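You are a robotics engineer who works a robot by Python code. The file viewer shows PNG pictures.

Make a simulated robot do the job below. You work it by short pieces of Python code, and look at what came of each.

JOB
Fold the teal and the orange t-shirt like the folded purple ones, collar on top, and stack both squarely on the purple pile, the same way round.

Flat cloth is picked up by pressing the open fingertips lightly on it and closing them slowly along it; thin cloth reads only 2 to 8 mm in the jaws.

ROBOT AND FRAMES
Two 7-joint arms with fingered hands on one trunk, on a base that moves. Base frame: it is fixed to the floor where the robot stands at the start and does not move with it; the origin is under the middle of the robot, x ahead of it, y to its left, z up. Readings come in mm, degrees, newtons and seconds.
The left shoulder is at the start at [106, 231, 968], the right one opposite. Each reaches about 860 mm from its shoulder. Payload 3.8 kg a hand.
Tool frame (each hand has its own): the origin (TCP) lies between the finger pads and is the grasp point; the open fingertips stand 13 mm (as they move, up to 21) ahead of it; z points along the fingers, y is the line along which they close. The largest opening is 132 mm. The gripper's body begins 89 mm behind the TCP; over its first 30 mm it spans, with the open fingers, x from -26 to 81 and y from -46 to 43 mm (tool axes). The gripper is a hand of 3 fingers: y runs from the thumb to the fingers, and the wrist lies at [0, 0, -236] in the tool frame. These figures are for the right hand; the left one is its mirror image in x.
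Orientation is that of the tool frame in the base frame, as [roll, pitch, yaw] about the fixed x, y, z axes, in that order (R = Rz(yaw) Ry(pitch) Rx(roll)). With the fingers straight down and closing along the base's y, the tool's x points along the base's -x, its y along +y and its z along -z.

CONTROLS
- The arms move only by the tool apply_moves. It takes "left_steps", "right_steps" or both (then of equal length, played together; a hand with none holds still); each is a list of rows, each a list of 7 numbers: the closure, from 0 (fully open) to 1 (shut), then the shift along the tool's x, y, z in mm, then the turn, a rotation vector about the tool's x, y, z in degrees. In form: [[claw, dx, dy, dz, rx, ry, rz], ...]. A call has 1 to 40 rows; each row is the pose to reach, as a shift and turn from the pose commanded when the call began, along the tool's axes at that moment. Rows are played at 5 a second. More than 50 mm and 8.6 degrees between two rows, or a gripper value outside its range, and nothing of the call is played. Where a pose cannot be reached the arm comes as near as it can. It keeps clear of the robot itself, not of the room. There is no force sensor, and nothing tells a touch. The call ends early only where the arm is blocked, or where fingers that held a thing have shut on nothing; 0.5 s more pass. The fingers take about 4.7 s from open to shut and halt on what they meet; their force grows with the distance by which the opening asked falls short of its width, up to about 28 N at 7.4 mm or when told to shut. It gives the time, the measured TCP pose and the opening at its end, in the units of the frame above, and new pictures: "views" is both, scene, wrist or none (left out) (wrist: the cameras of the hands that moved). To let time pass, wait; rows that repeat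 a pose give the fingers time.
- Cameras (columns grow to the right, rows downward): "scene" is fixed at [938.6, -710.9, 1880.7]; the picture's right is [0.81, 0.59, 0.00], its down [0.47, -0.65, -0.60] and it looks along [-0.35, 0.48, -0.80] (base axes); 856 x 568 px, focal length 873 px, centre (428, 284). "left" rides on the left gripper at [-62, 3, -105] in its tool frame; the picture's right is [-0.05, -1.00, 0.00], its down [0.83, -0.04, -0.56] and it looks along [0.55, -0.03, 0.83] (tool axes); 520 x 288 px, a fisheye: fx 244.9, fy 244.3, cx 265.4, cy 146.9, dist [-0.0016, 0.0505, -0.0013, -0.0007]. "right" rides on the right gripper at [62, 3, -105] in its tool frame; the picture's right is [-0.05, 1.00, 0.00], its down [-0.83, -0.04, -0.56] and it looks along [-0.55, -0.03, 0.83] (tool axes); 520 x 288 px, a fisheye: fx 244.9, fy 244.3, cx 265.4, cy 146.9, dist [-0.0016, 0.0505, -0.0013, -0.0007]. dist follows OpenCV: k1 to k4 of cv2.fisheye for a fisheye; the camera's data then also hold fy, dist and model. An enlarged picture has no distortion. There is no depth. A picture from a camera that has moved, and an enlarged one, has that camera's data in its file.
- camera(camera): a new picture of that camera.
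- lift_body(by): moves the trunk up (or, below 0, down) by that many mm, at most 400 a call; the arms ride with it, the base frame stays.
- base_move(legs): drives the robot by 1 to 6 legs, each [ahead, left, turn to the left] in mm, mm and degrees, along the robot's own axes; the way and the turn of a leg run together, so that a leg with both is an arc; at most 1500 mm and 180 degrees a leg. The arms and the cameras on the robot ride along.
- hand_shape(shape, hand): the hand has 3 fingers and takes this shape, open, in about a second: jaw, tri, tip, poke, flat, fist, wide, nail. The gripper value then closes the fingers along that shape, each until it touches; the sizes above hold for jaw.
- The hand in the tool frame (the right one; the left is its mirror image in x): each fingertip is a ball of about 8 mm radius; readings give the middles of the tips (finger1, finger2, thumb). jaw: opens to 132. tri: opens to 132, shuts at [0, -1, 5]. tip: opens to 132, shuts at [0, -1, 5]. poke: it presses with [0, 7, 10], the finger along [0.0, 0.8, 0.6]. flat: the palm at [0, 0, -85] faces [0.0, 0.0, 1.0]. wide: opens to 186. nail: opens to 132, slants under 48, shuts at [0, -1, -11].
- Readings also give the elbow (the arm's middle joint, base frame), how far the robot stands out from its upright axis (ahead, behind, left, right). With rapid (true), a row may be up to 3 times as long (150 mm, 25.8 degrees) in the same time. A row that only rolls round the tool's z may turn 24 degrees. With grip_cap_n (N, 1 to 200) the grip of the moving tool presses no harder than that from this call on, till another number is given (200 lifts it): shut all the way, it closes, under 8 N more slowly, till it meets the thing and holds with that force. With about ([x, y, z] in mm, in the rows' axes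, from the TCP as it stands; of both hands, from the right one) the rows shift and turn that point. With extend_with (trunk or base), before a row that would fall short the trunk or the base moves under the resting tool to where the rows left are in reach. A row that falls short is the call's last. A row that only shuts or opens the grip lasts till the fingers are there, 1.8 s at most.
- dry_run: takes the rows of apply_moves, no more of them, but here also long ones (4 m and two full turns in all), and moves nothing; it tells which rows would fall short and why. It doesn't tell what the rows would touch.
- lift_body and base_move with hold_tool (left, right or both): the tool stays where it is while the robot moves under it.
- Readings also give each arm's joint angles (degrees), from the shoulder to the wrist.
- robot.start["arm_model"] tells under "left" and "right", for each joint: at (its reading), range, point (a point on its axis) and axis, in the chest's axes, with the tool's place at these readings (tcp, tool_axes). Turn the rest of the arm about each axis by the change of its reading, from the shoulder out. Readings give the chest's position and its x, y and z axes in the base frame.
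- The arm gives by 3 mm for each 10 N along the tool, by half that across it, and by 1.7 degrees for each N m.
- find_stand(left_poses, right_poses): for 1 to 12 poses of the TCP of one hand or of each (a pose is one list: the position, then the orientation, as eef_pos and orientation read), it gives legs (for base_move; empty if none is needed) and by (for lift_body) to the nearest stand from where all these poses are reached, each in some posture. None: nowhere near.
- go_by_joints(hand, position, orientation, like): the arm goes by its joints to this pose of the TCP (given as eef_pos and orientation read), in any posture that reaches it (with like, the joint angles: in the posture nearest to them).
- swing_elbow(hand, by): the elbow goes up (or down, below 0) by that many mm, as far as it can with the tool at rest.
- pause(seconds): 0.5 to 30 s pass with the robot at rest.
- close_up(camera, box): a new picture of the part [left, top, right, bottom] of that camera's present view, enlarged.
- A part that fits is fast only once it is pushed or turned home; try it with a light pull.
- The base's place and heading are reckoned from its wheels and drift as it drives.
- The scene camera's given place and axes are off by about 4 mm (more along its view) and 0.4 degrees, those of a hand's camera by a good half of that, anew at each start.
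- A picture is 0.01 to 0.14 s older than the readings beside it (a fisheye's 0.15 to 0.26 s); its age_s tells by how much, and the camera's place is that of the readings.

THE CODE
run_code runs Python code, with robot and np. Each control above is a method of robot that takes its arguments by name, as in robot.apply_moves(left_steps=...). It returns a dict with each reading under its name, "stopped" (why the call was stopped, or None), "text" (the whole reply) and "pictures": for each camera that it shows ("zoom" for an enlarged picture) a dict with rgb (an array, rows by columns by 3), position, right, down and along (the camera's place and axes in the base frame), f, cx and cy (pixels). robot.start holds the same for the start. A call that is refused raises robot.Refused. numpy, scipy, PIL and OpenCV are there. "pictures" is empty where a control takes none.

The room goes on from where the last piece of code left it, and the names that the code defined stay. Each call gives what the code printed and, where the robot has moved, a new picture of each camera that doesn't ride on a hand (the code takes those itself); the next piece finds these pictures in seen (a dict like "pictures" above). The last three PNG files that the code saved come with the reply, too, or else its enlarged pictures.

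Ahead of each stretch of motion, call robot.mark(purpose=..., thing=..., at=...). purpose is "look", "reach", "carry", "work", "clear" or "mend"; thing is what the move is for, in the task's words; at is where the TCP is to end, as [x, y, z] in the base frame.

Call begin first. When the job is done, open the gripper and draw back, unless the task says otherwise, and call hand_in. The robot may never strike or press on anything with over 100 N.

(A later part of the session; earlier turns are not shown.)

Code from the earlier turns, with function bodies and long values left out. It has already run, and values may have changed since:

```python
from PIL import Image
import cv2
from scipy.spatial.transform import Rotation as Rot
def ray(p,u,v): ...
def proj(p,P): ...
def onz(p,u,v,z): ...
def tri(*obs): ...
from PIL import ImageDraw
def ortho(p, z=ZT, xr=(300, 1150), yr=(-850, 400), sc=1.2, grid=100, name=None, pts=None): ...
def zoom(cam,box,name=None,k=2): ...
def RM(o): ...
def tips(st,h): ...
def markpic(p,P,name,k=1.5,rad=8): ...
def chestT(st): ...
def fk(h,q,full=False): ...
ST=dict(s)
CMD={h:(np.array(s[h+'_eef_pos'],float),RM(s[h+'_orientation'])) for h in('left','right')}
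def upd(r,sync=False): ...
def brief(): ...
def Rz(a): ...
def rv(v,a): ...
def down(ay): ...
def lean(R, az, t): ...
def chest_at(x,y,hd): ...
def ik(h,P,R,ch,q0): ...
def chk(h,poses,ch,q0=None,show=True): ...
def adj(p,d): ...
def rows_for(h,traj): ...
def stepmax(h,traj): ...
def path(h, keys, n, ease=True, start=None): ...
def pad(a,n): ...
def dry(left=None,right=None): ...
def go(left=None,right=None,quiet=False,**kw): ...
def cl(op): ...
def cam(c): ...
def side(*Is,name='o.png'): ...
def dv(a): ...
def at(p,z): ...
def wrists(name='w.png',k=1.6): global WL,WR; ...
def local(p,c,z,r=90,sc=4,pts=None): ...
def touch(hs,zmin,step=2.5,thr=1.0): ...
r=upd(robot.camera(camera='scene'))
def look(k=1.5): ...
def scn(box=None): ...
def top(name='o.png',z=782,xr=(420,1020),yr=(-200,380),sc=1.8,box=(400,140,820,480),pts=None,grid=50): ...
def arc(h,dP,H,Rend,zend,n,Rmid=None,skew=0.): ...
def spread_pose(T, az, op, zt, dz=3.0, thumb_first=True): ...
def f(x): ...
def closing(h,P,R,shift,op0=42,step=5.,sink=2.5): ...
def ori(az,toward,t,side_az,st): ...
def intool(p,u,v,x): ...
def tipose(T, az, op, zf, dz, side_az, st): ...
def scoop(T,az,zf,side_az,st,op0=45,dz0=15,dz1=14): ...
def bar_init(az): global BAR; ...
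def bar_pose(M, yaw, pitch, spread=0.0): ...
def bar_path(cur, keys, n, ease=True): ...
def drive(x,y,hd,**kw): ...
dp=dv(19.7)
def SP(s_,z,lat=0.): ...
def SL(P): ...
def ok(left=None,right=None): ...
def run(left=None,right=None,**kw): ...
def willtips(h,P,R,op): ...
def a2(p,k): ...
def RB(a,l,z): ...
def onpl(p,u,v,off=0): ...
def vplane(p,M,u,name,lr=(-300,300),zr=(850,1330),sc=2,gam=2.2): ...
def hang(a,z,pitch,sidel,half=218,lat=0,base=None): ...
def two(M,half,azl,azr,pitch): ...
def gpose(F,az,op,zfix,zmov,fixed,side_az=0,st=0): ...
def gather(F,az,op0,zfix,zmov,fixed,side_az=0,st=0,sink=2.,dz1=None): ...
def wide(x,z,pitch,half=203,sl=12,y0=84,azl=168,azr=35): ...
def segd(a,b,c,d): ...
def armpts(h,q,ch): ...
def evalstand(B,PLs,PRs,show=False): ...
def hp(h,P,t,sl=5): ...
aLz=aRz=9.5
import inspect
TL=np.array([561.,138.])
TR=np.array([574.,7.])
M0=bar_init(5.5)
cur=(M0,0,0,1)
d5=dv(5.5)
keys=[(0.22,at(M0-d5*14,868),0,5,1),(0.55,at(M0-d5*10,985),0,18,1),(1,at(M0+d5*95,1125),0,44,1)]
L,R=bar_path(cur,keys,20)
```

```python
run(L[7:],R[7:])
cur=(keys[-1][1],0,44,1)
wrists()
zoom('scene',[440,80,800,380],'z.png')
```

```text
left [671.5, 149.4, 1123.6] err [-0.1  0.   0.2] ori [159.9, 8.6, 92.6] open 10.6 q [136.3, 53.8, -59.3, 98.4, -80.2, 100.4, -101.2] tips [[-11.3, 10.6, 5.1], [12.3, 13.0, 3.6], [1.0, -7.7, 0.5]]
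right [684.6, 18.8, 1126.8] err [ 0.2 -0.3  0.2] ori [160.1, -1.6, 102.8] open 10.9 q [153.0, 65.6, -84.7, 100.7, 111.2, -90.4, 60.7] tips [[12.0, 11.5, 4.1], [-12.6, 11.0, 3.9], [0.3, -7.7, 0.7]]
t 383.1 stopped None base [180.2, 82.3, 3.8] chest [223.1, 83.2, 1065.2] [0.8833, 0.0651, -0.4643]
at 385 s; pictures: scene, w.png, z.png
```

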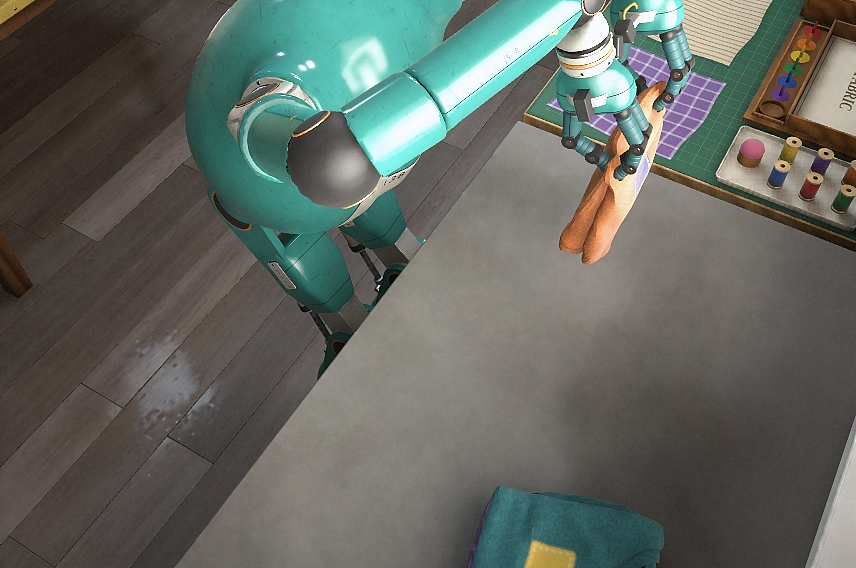

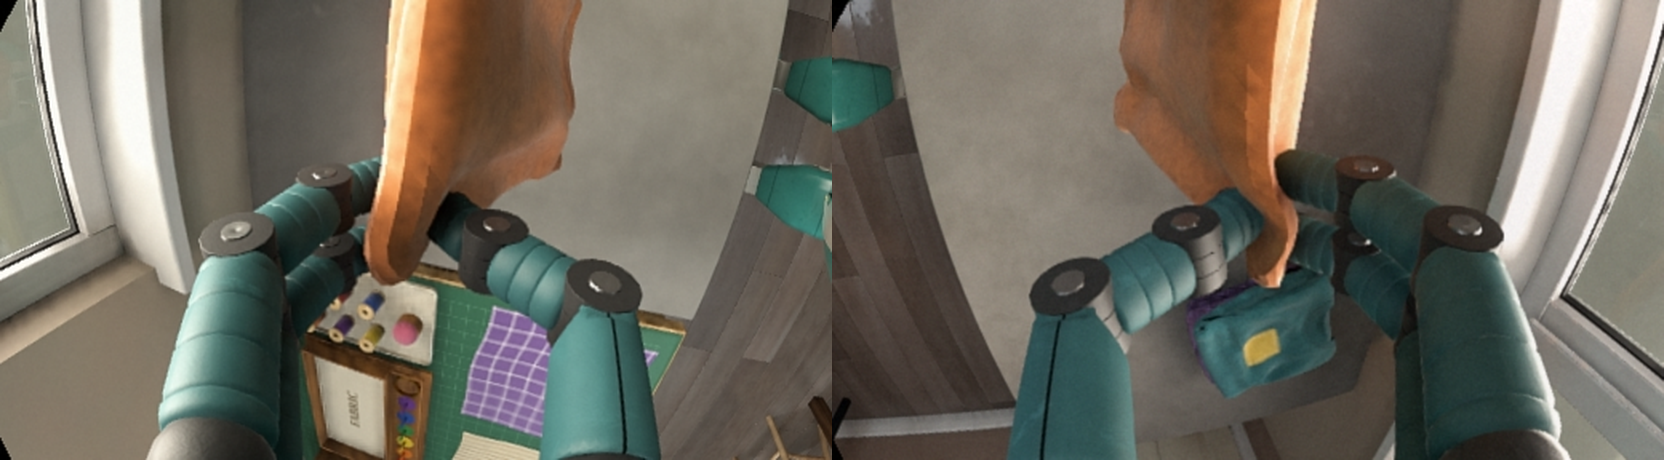

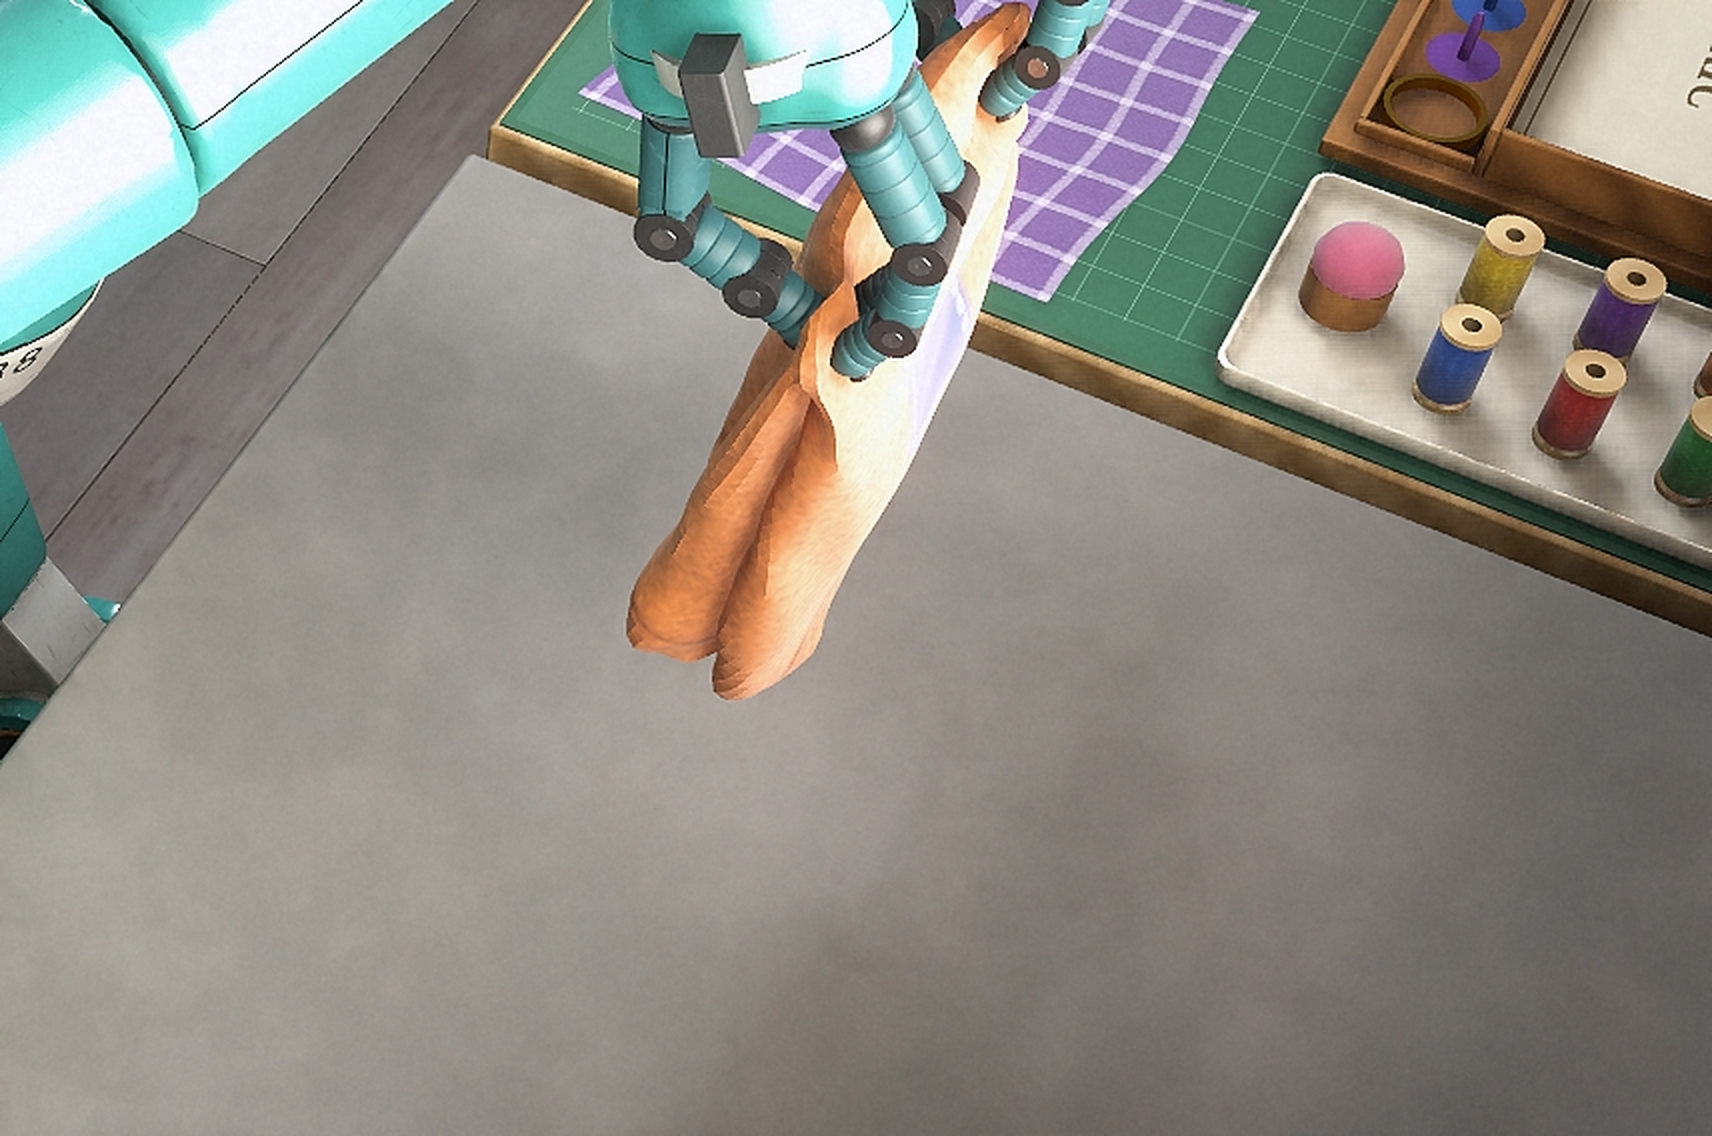

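```python
for h in('left','right'):
    print(h,[j['range'] for j in robot.start['arm_model'][h]['joints']] if 'joints' in robot.start['arm_model'][h] else robot.start['arm_model'][h].keys())
p=zoom('scene',[520,130,700,290],'z.png')
Mx=cur[0]
for z in (880,900,920,940,960):
    print(z,[onz(seen['scene'],u,v,z).round(0) for u,v in((588,264),(561,250),(575,254))])
print({k:v for k,v in ST.items() if 'elbow' in k})
```

```text
left dict_keys(['at', 'range', 'point', 'axis', 'slides', 'tcp', 'tool_axes'])
right dict_keys(['at', 'range', 'point', 'axis', 'slides', 'tcp', 'tool_axes'])
880 [array([662.,  58., 880.]), array([617.,  57., 880.]), array([637.,  63., 880.])]
900 [array([667.,  43., 900.]), array([623.,  42., 900.]), array([643.,  48., 900.])]
920 [array([673.,  27., 920.]), array([630.,  27., 920.]), array([649.,  32., 920.])]
940 [array([679.,  12., 940.]), array([636.,  11., 940.]), array([655.,  17., 940.])]
960 [array([684.,  -3., 960.]), array([642.,  -4., 960.]), array([661.,   1., 960.])]
{'left_elbow': [516.9, 441.0, 1218.0], 'right_elbow': [510.0, -277.0, 1272.8]}
at 389 s; pictures: z.png
```

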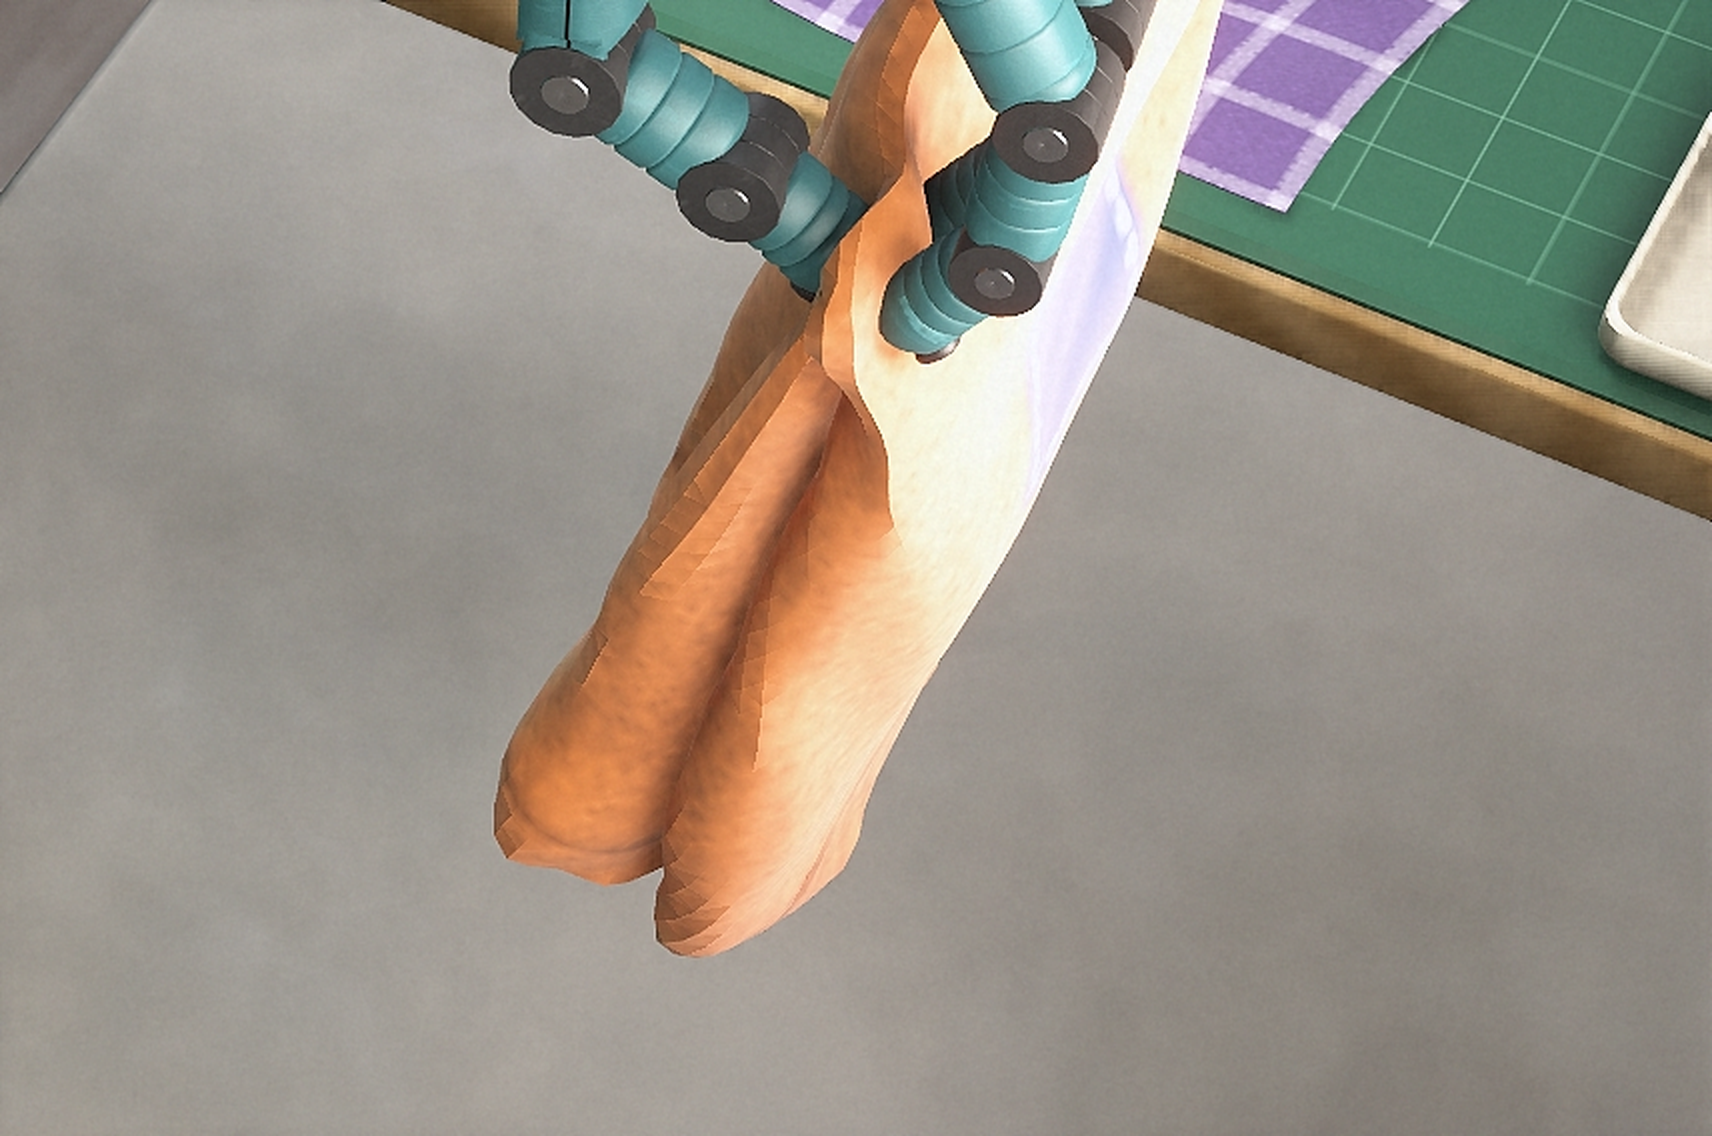

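```python
print(robot.start['arm_model']['left']['range'],robot.start['arm_model']['right']['range'])
YAW=19.7-5.5
Nc=np.array([772.,-378.,0.])
pl=[(60,1125,50),(165,1105,57),(186,1052,60),(212,1040,61),(204,1018,62),(165,992,62),(110,952,62),(58,918,63),(32,876,63),(19,867,64),(-32,892,58),(-55,960,50)]
PLs=[bar_pose(SP(s,z),YAW,p_)['left'] for s,z,p_ in pl];PRs=[bar_pose(SP(s,z),YAW,p_)['right'] for s,z,p_ in pl]
for B in [(228,-393,10),(228,-410,10),(228,-393,14)]:
    print(B,evalstand(B,PLs,PRs,show=(B==(228,-393,10))))
```

```text
[[-66.0, 170.0], [-23.0, 147.0], [-147.0, 147.0], [2.0, 144.0], [-164.0, 164.0], [-115.0, 115.0], [-172.0, 172.0]] [[-66.0, 170.0], [-23.0, 147.0], [-147.0, 147.0], [2.0, 144.0], [-164.0, 164.0], [-115.0, 115.0], [-172.0, 172.0]]
[ 141.   44.  -70.   80.  -90.   94. -104.] 0.0 [143.  64. -80.  84. 102. -87.  37.] 0.0 131
[ 139.   40.  -76.   64.  -97.   84. -117.] 0.0 [137.  53. -78.  65.  93. -78.  27.] 0.0 131
[ 134.   41.  -79.   69. -103.   77. -113.] 0.0 [130.  54. -77.  69.  86. -71.  30.] 0.0 131
[ 133.   39.  -80.   63. -103.   74. -116.] 0.0 [127.  49. -75.  62.  84. -70.  26.] 0.0 131
[ 131.   40.  -82.   69. -106.   72. -111.] 0.0 [124.  52. -73.  69.  80. -68.  31.] 0.0 131
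[ 130.   44.  -83.   82. -109.   73. -101.] 0.0 [120.  58. -72.  84.  76. -68.  39.] 0.0 131
[ 128.   46.  -85.   97. -114.   75.  -88.] 0.0 [115.  65. -72. 101.  71. -68.  50.] 0.0 131
[ 127.   45.  -87.  108. -119.   78.  -76.] 0.0 [110.  71. -72. 116.  64. -67.  60.] 0.0 131
[ 125.   43.  -91.  113. -125.   79.  -68.] 0.0 [104.  72. -73. 122.  57. -66.  66.] 0.0 131
[ 125.   42.  -93.  115. -127.   80.  -64.] 0.0 [102.  73. -73. 125.  53. -67.  68.] 0.0 131
[ 129.   42.  -89.  120. -116.   82.  -62.] 0.0 [106.  78. -70. 132.  65. -72.  68.] 0.0 131
[135.  46. -81. 117. -98.  84. -69.] 0.0 [116.  79. -65. 128.  86. -81.  61.] 0.0 131
(228, -393, 10) (np.float64(0.0), 131, 62, 132)
(228, -410, 10) (np.float64(0.0), 131, 60, 131)
(228, -393, 14) (np.float64(0.0), 131, 56, 136)
at 389 s; pictures: none, as the robot has not moved
```

```python
dh=drive(228,-393,10)
cur=((CMD['left'][0]+CMD['right'][0])/2,cur[1]+dh,cur[2],1);print(cur)
wrists()
zoom('scene',[250,270,720,568],'z.png')
```

```text
left [711.0, -272.8, 1123.7] err [ 4.  -3.8  0.3] ori [159.7, 8.6, 98.7] open 9.9 q [136.3, 53.9, -59.3, 98.6, -80.3, 100.3, -101.2] tips [[-11.3, 10.6, 5.1], [12.1, 11.8, 4.7], [1.0, -7.7, 0.5]]
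right [737.8, -401.6, 1126.5] err [ 2.8 -4.7 -0.1] ori [160.1, -1.5, 108.9] open 10.9 q [153.0, 65.5, -84.7, 100.7, 111.2, -90.4, 60.8] tips [[12.0, 11.5, 4.1], [-12.6, 11.0, 3.9], [0.3, -7.7, 0.7]]
t 395.7 stopped None base [226.8, -392.9, 10.5] chest [272.1, -387.2, 1064.9] [0.871, 0.1605, -0.4643]
(array([ 720.97145823, -332.91347636, 1125.        ]), 6.7, 44, 1)
at 397 s; pictures: scene, w.png, z.png
```

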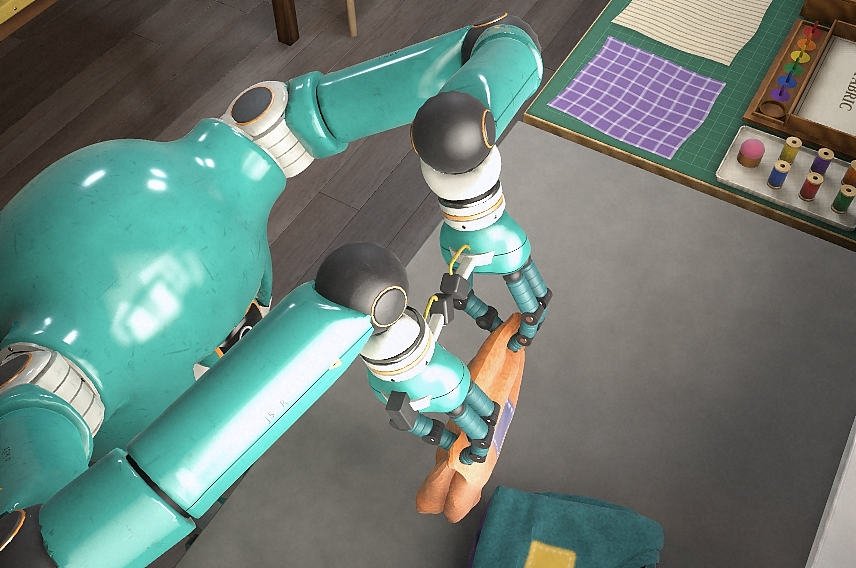

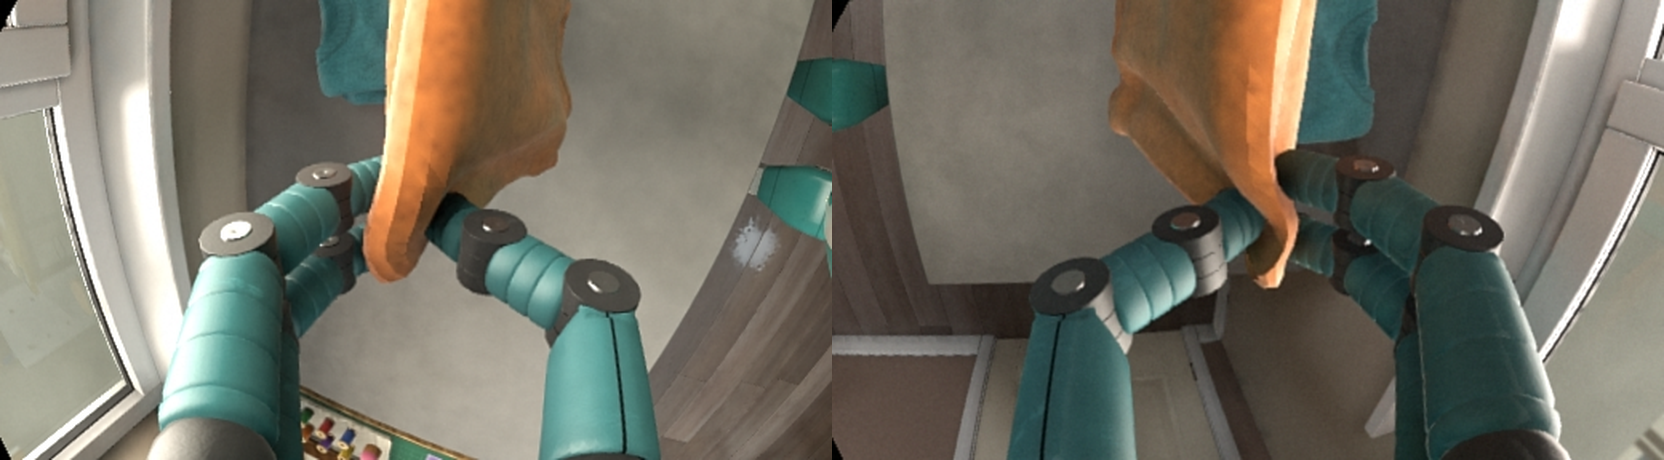

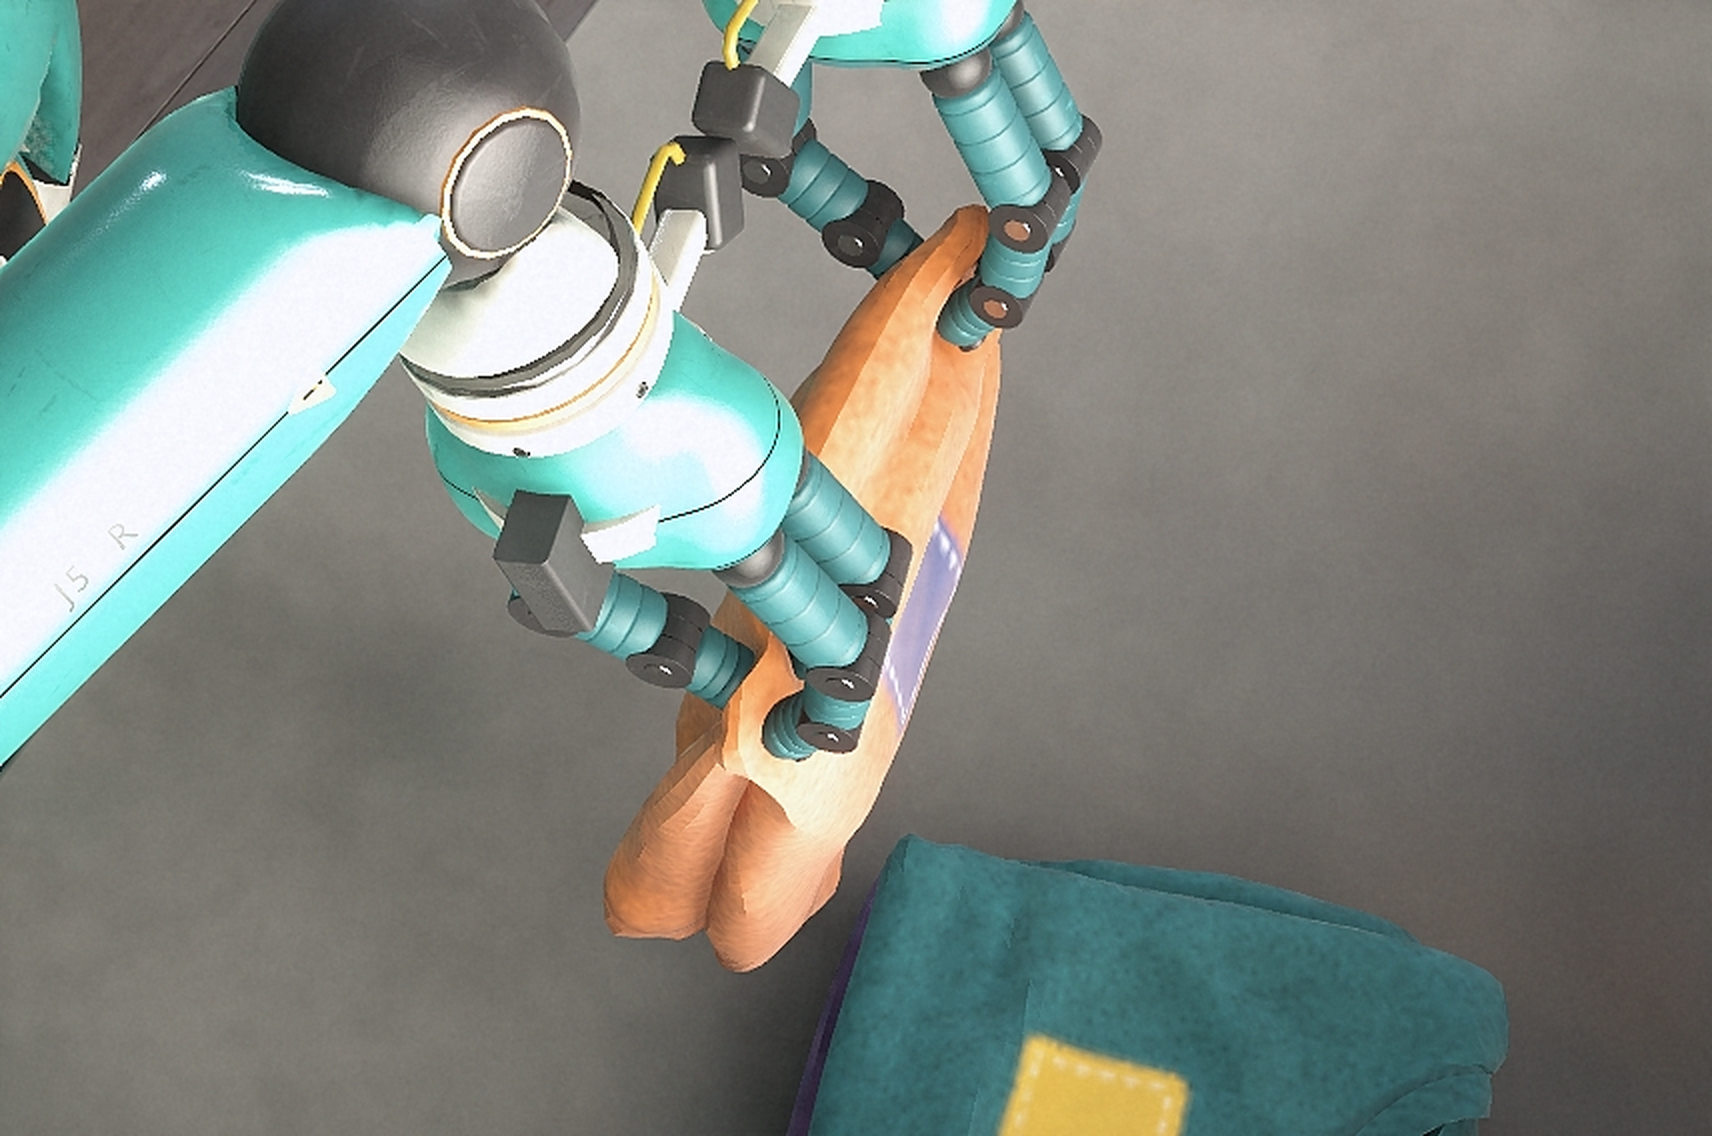

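```python
Mm=(np.array(ST['left_eef_pos'])+np.array(ST['right_eef_pos']))/2
for yw in(6.0,6.2,6.4,6.7):
    o=bar_pose(Mm,yw,44);print(yw,[(o[h][0]-ST[h+'_eef_pos']).round(1) for h in o],[Rot.from_matrix(o[h][1]).as_euler('xyz',degrees=True).round(1) for h in o])
PC=[(738,-285),(918,-220),(977,-388),(797,-452)]
a=ortho(WL,845,(700,1040),(-490,-170),2.0,grid=50,pts=PC)
b=ortho(WR,845,(700,1040),(-490,-170),2.0,grid=50,pts=PC)
p=scn((430,400,720,568));c=ortho(p,845,(700,1040),(-490,-170),2.0,grid=50,pts=PC)
side(a,b,c,name='w2.png')
```

```text
6.0 [array([ 0.2, -0.3, -0.2]), array([-0.2,  0.3,  0.2])] [array([159.6,   8.5,  98.8]), array([160.2,  -1.5, 108.5])]
6.2 [array([-0. , -0.3, -0.2]), array([0. , 0.3, 0.2])] [array([159.6,   8.5,  99. ]), array([160.2,  -1.5, 108.7])]
6.4 [array([-0.3, -0.4, -0.2]), array([0.3, 0.4, 0.2])] [array([159.6,   8.5,  99.2]), array([160.2,  -1.5, 108.9])]
6.7 [array([-0.6, -0.4, -0.2]), array([0.6, 0.4, 0.2])] [array([159.6,   8.5,  99.5]), array([160.2,  -1.5, 109.2])]
at 397 s; pictures: w2.png
```

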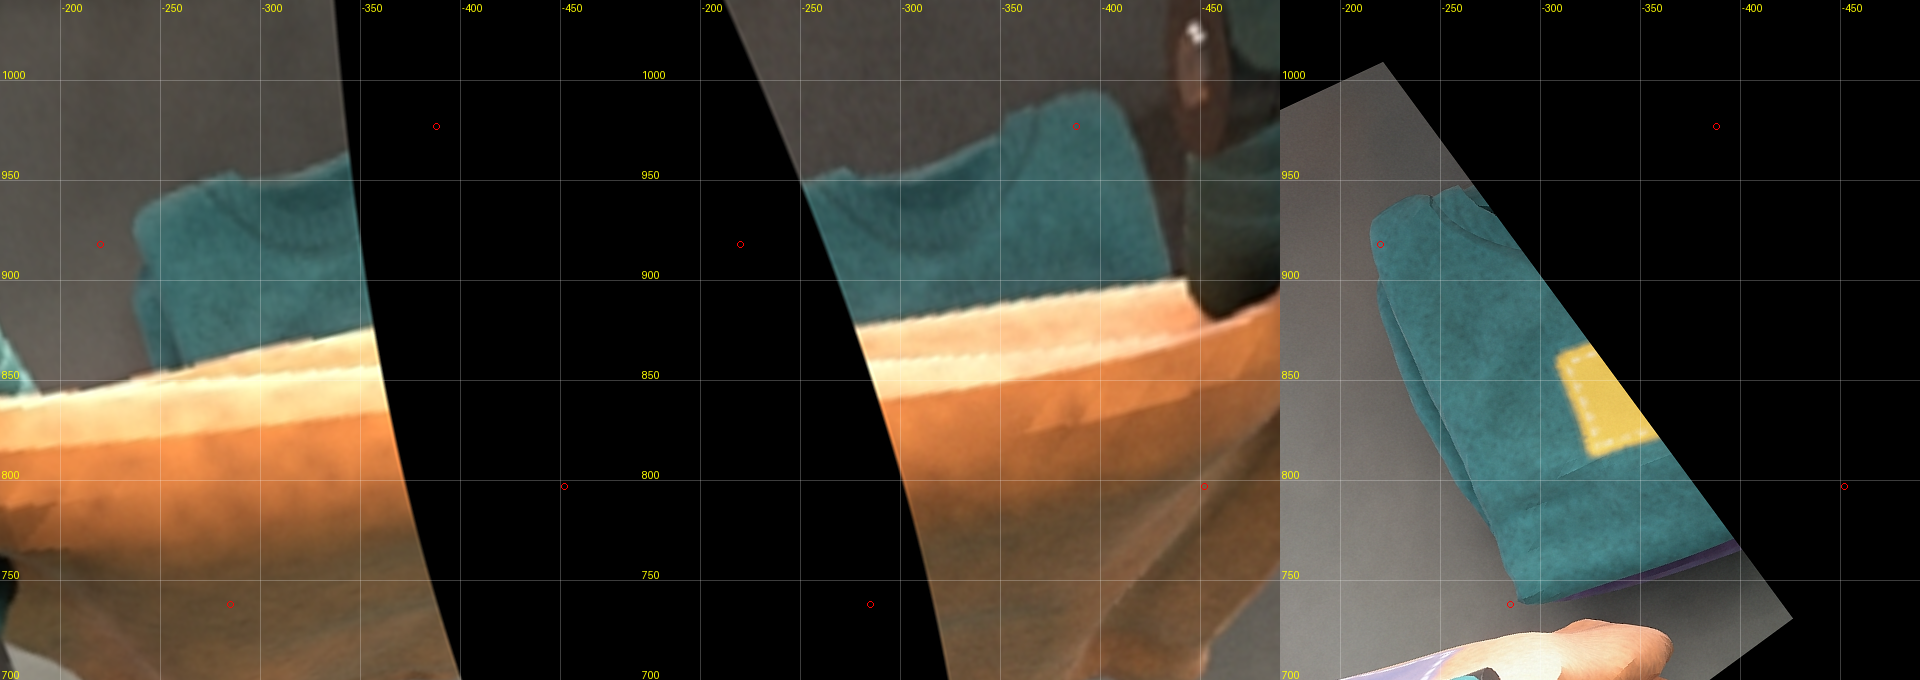

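```python
upd({},True);cur=(Mm,6.2,44,1)
for h in CMD: CMD[h]=bar_pose(Mm,6.2,44)[h]
p=zoom('scene',[400,290,600,490])
I=Image.fromarray(p['rgb']).resize((1712,1136),Image.LANCZOS);d=ImageDraw.Draw(I)
for h,off in(('left',(5,-23,0)),('right',(9,-13,0))):
    for t in tips(ST,h):
        for o_,col in(((0,0,0),'red'),(off,'yellow')):
            u,v=proj(p,t-np.array(o_));r_=8*p['f']/np.linalg.norm(t-np.array(p['position']))
            d.ellipse([2*(u-r_),2*(v-r_),2*(u+r_),2*(v+r_)],outline=col,width=2)
I.save('z.png')
```

```text
at 397 s; pictures: z.png
```

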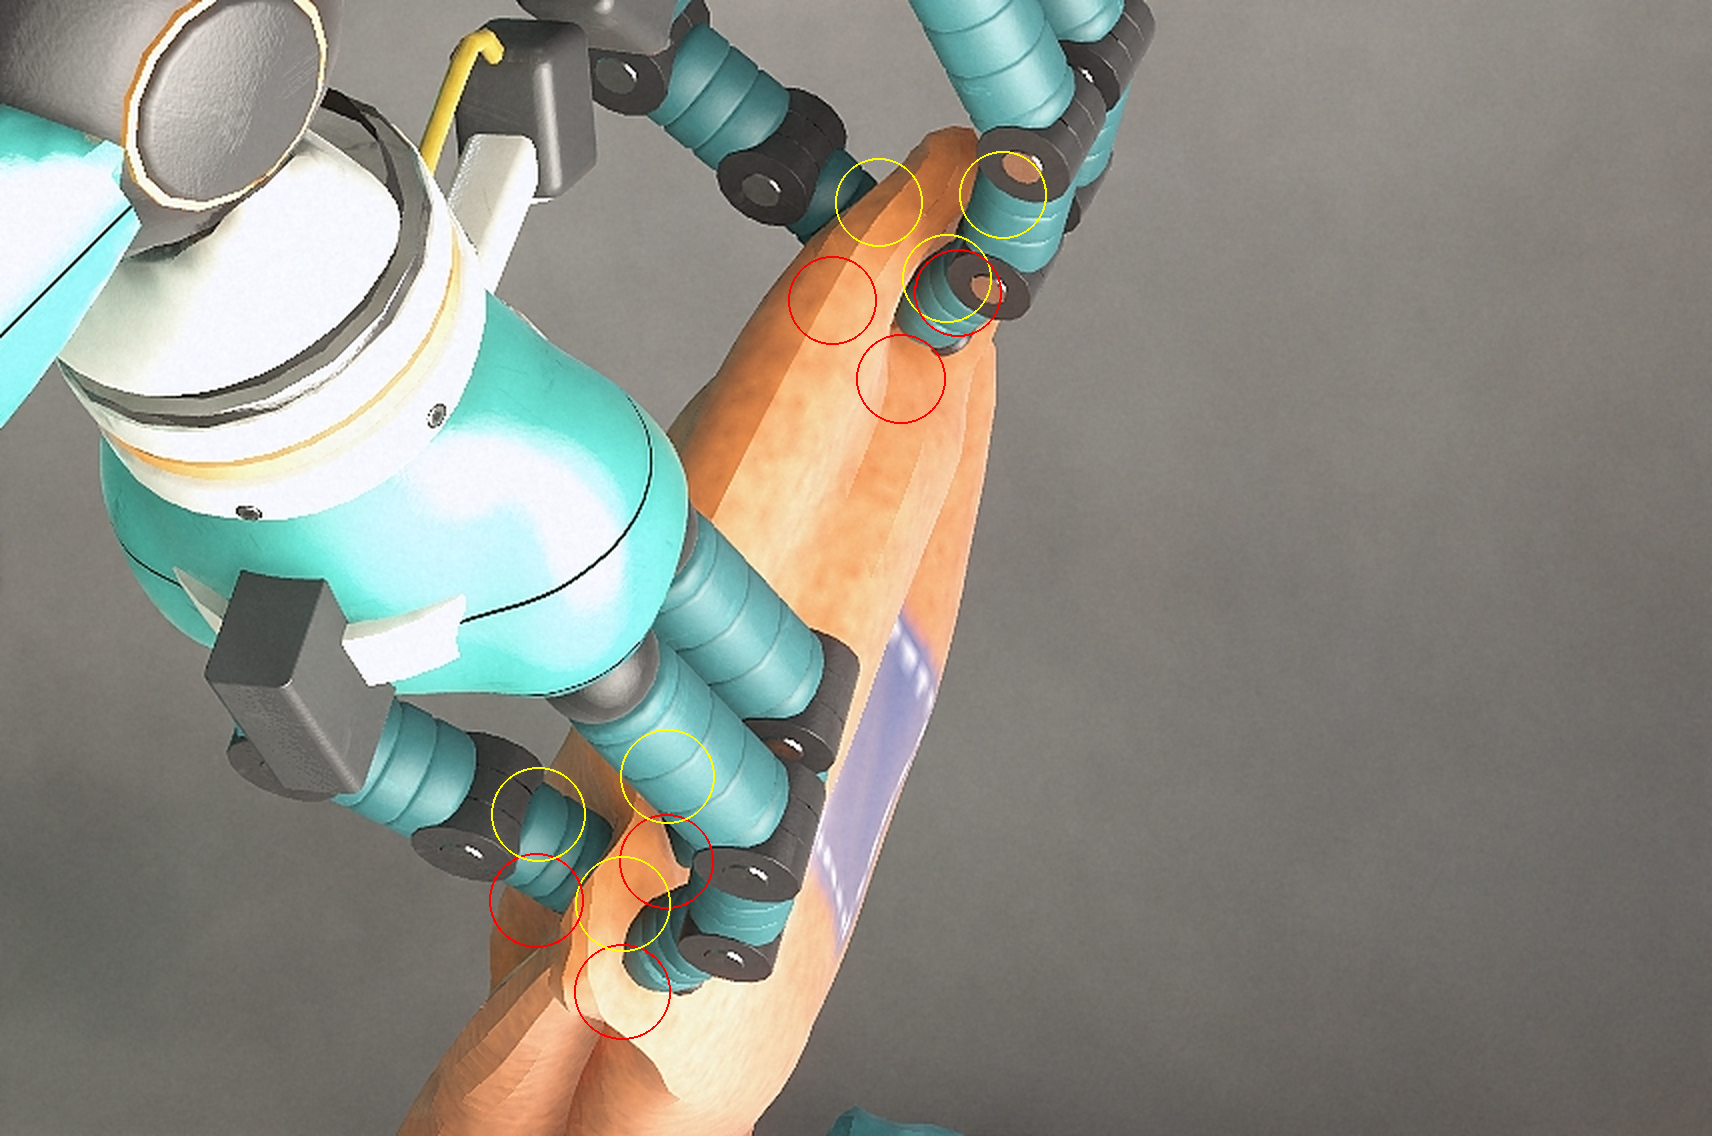

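```python
tl=tips(ST,'left');tr=tips(ST,'right');print(tl.round(1),tr.round(1))
for t,(u,v) in((tl[0],(940,305)),(tr[1],(672,943))):
    for dz in(-4,0,4):
        print(dz,(t-onz(p,u/2,v/2,t[2]+dz)).round(1))
```

```text
[[ 724.3 -282.2 1124.3]
 [ 721.7 -259.1 1121.6]
 [ 704.  -273.4 1120.4]] [[ 745.5 -386.3 1126.9]
 [ 752.9 -409.7 1126.2]
 [ 731.1 -403.5 1123.2]]
-4 [  4.1 -19.8   4. ]
0 [  3.  -17.4   0. ]
4 [  1.8 -15.1  -4. ]
-4 [ -0.5 -13.7   4. ]
0 [ -1.5 -12.1   0. ]
4 [ -2.5 -10.4  -4. ]
at 397 s; pictures: none, as the robot has not moved
```

```python
Nc=np.array([771.5,-384.5,0.]);YAW=14.2
print(SL(cur[0]))
robot.mark(purpose='carry',thing='folded orange t-shirt onto the pile',at=[float(v) for v in SP(19,867)])
keys=[(0.65,SP(150,1102),YAW-1,56,1),(1,SP(200,1062),YAW,60,1)]
L,R=bar_path(cur,keys,16)
run(L,R);cur=keys[-1][1:]
wrists()
ps=zoom('scene',[500,330,856,568],'z.png')
```

```text
(-28, 60)
left [937.2, -256.0, 1060.3] err [-0.4 -0.5 -0.1] ori [143.4, 7.6, 104.4] open 9.8 q [131.0, 37.1, -71.6, 63.3, -107.2, 79.8, -117.3] tips [[-11.9, 11.6, 5.4], [11.2, 12.6, 4.8], [-0.4, -6.9, 0.1]]
right [981.7, -377.7, 1064.1] err [-0.3  1.   0.5] ori [144.3, 0.5, 116.9] open 10.9 q [135.6, 52.8, -87.5, 64.6, 94.6, -66.8, 27.0] tips [[12.0, 11.5, 4.1], [-12.6, 11.0, 3.9], [-0.3, -6.7, 1.5]]
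t 400.3 stopped None base [226.8, -393.0, 10.5] chest [272.2, -387.0, 1064.5] [0.8707, 0.1604, -0.4649]
at 402 s; pictures: scene, w.png, z.png
```

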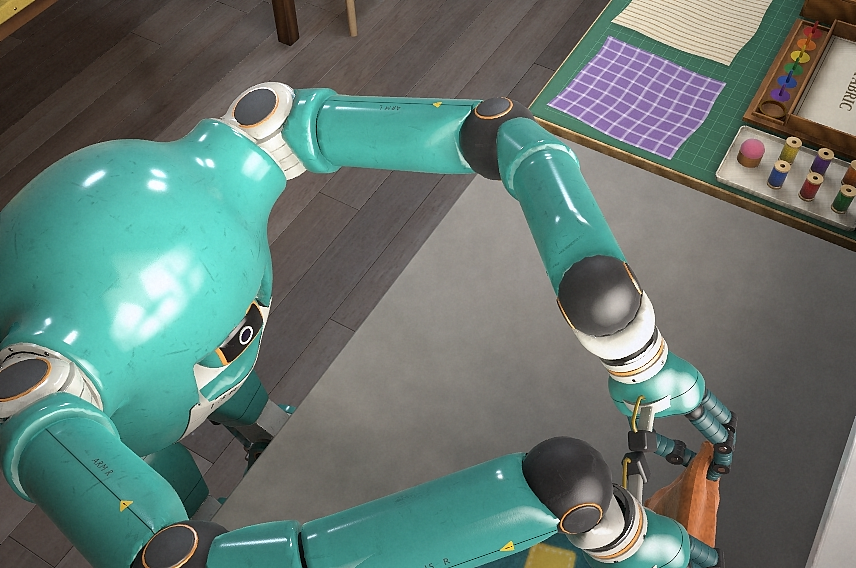

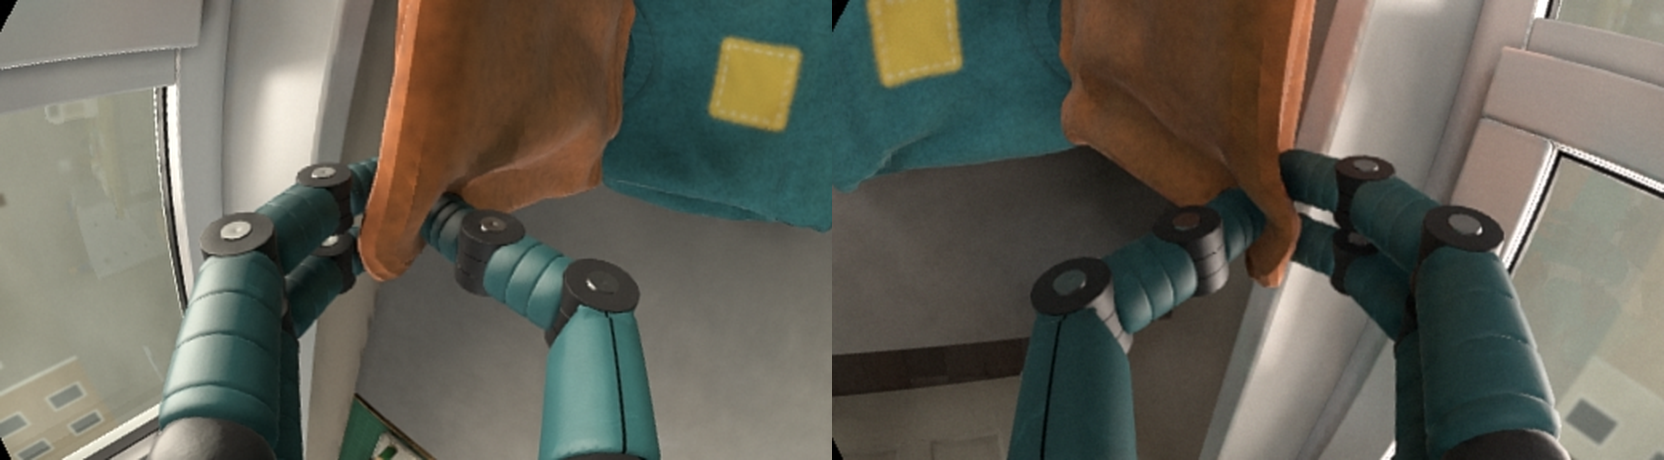

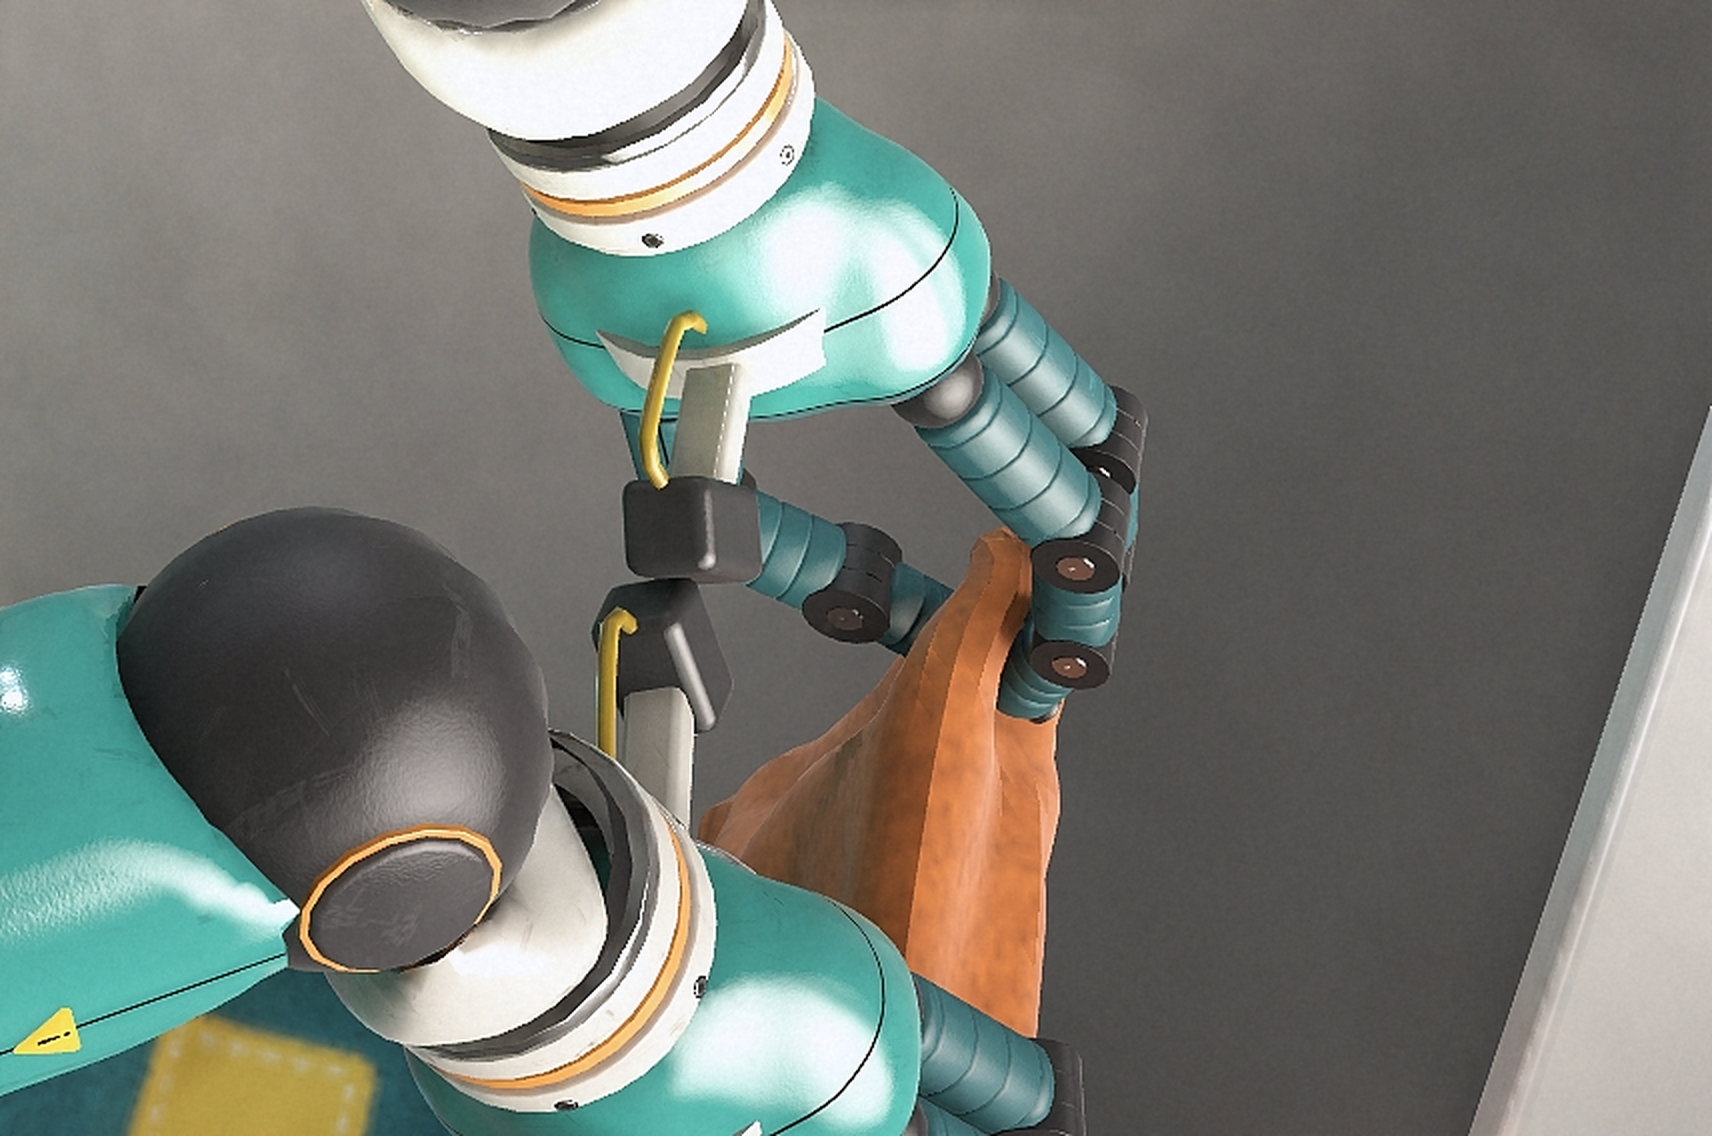

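```python
def pmap(p,z,sr=(-40,260),lr=(-130,130),sc=2.4,grid=20):
    W=int((lr[1]-lr[0])*sc);H=int((sr[1]-sr[0])*sc)
    jj,ii=np.meshgrid(np.arange(W),np.arange(H))
    s_=sr[1]-ii/sc;l_=lr[1]-jj/sc
    P=Nc+s_[...,None]*dp+l_[...,None]*dv(109.7);P[...,2]=z
    u,v=proj(p,P)
    I=Image.fromarray(cv2.remap(p['rgb'],u.astype(np.float32),v.astype(np.float32),cv2.INTER_CUBIC)).convert('RGB')
    d=ImageDraw.Draw(I,'RGBA')
    for x in range(int(np.ceil(sr[0]/grid)*grid),sr[1]+1,grid):
        d.line([(0,(sr[1]-x)*sc),(W,(sr[1]-x)*sc)],fill=(255,255,255,45));d.text((2,(sr[1]-x)*sc-11),str(x),fill=(255,255,0,255))
    for y in range(int(np.ceil(lr[0]/grid)*grid),lr[1]+1,grid):
        d.line([((lr[1]-y)*sc,0),((lr[1]-y)*sc,H)],fill=(255,255,255,45));d.text(((lr[1]-y)*sc+2,2),str(y),fill=(255,255,0,255))
    return I
side(pmap(WL,845),pmap(WR,845),name='w2.png')
side(pmap(WL,876),pmap(WR,876),name='w3.png')
print(SL(WL['position']),WL['position'][2],SL(WR['position']),WR['position'][2])
```

```text
(135, 21) 1153.0 (135, -9) 1150.5
at 402 s; pictures: w2.png, w3.png
```

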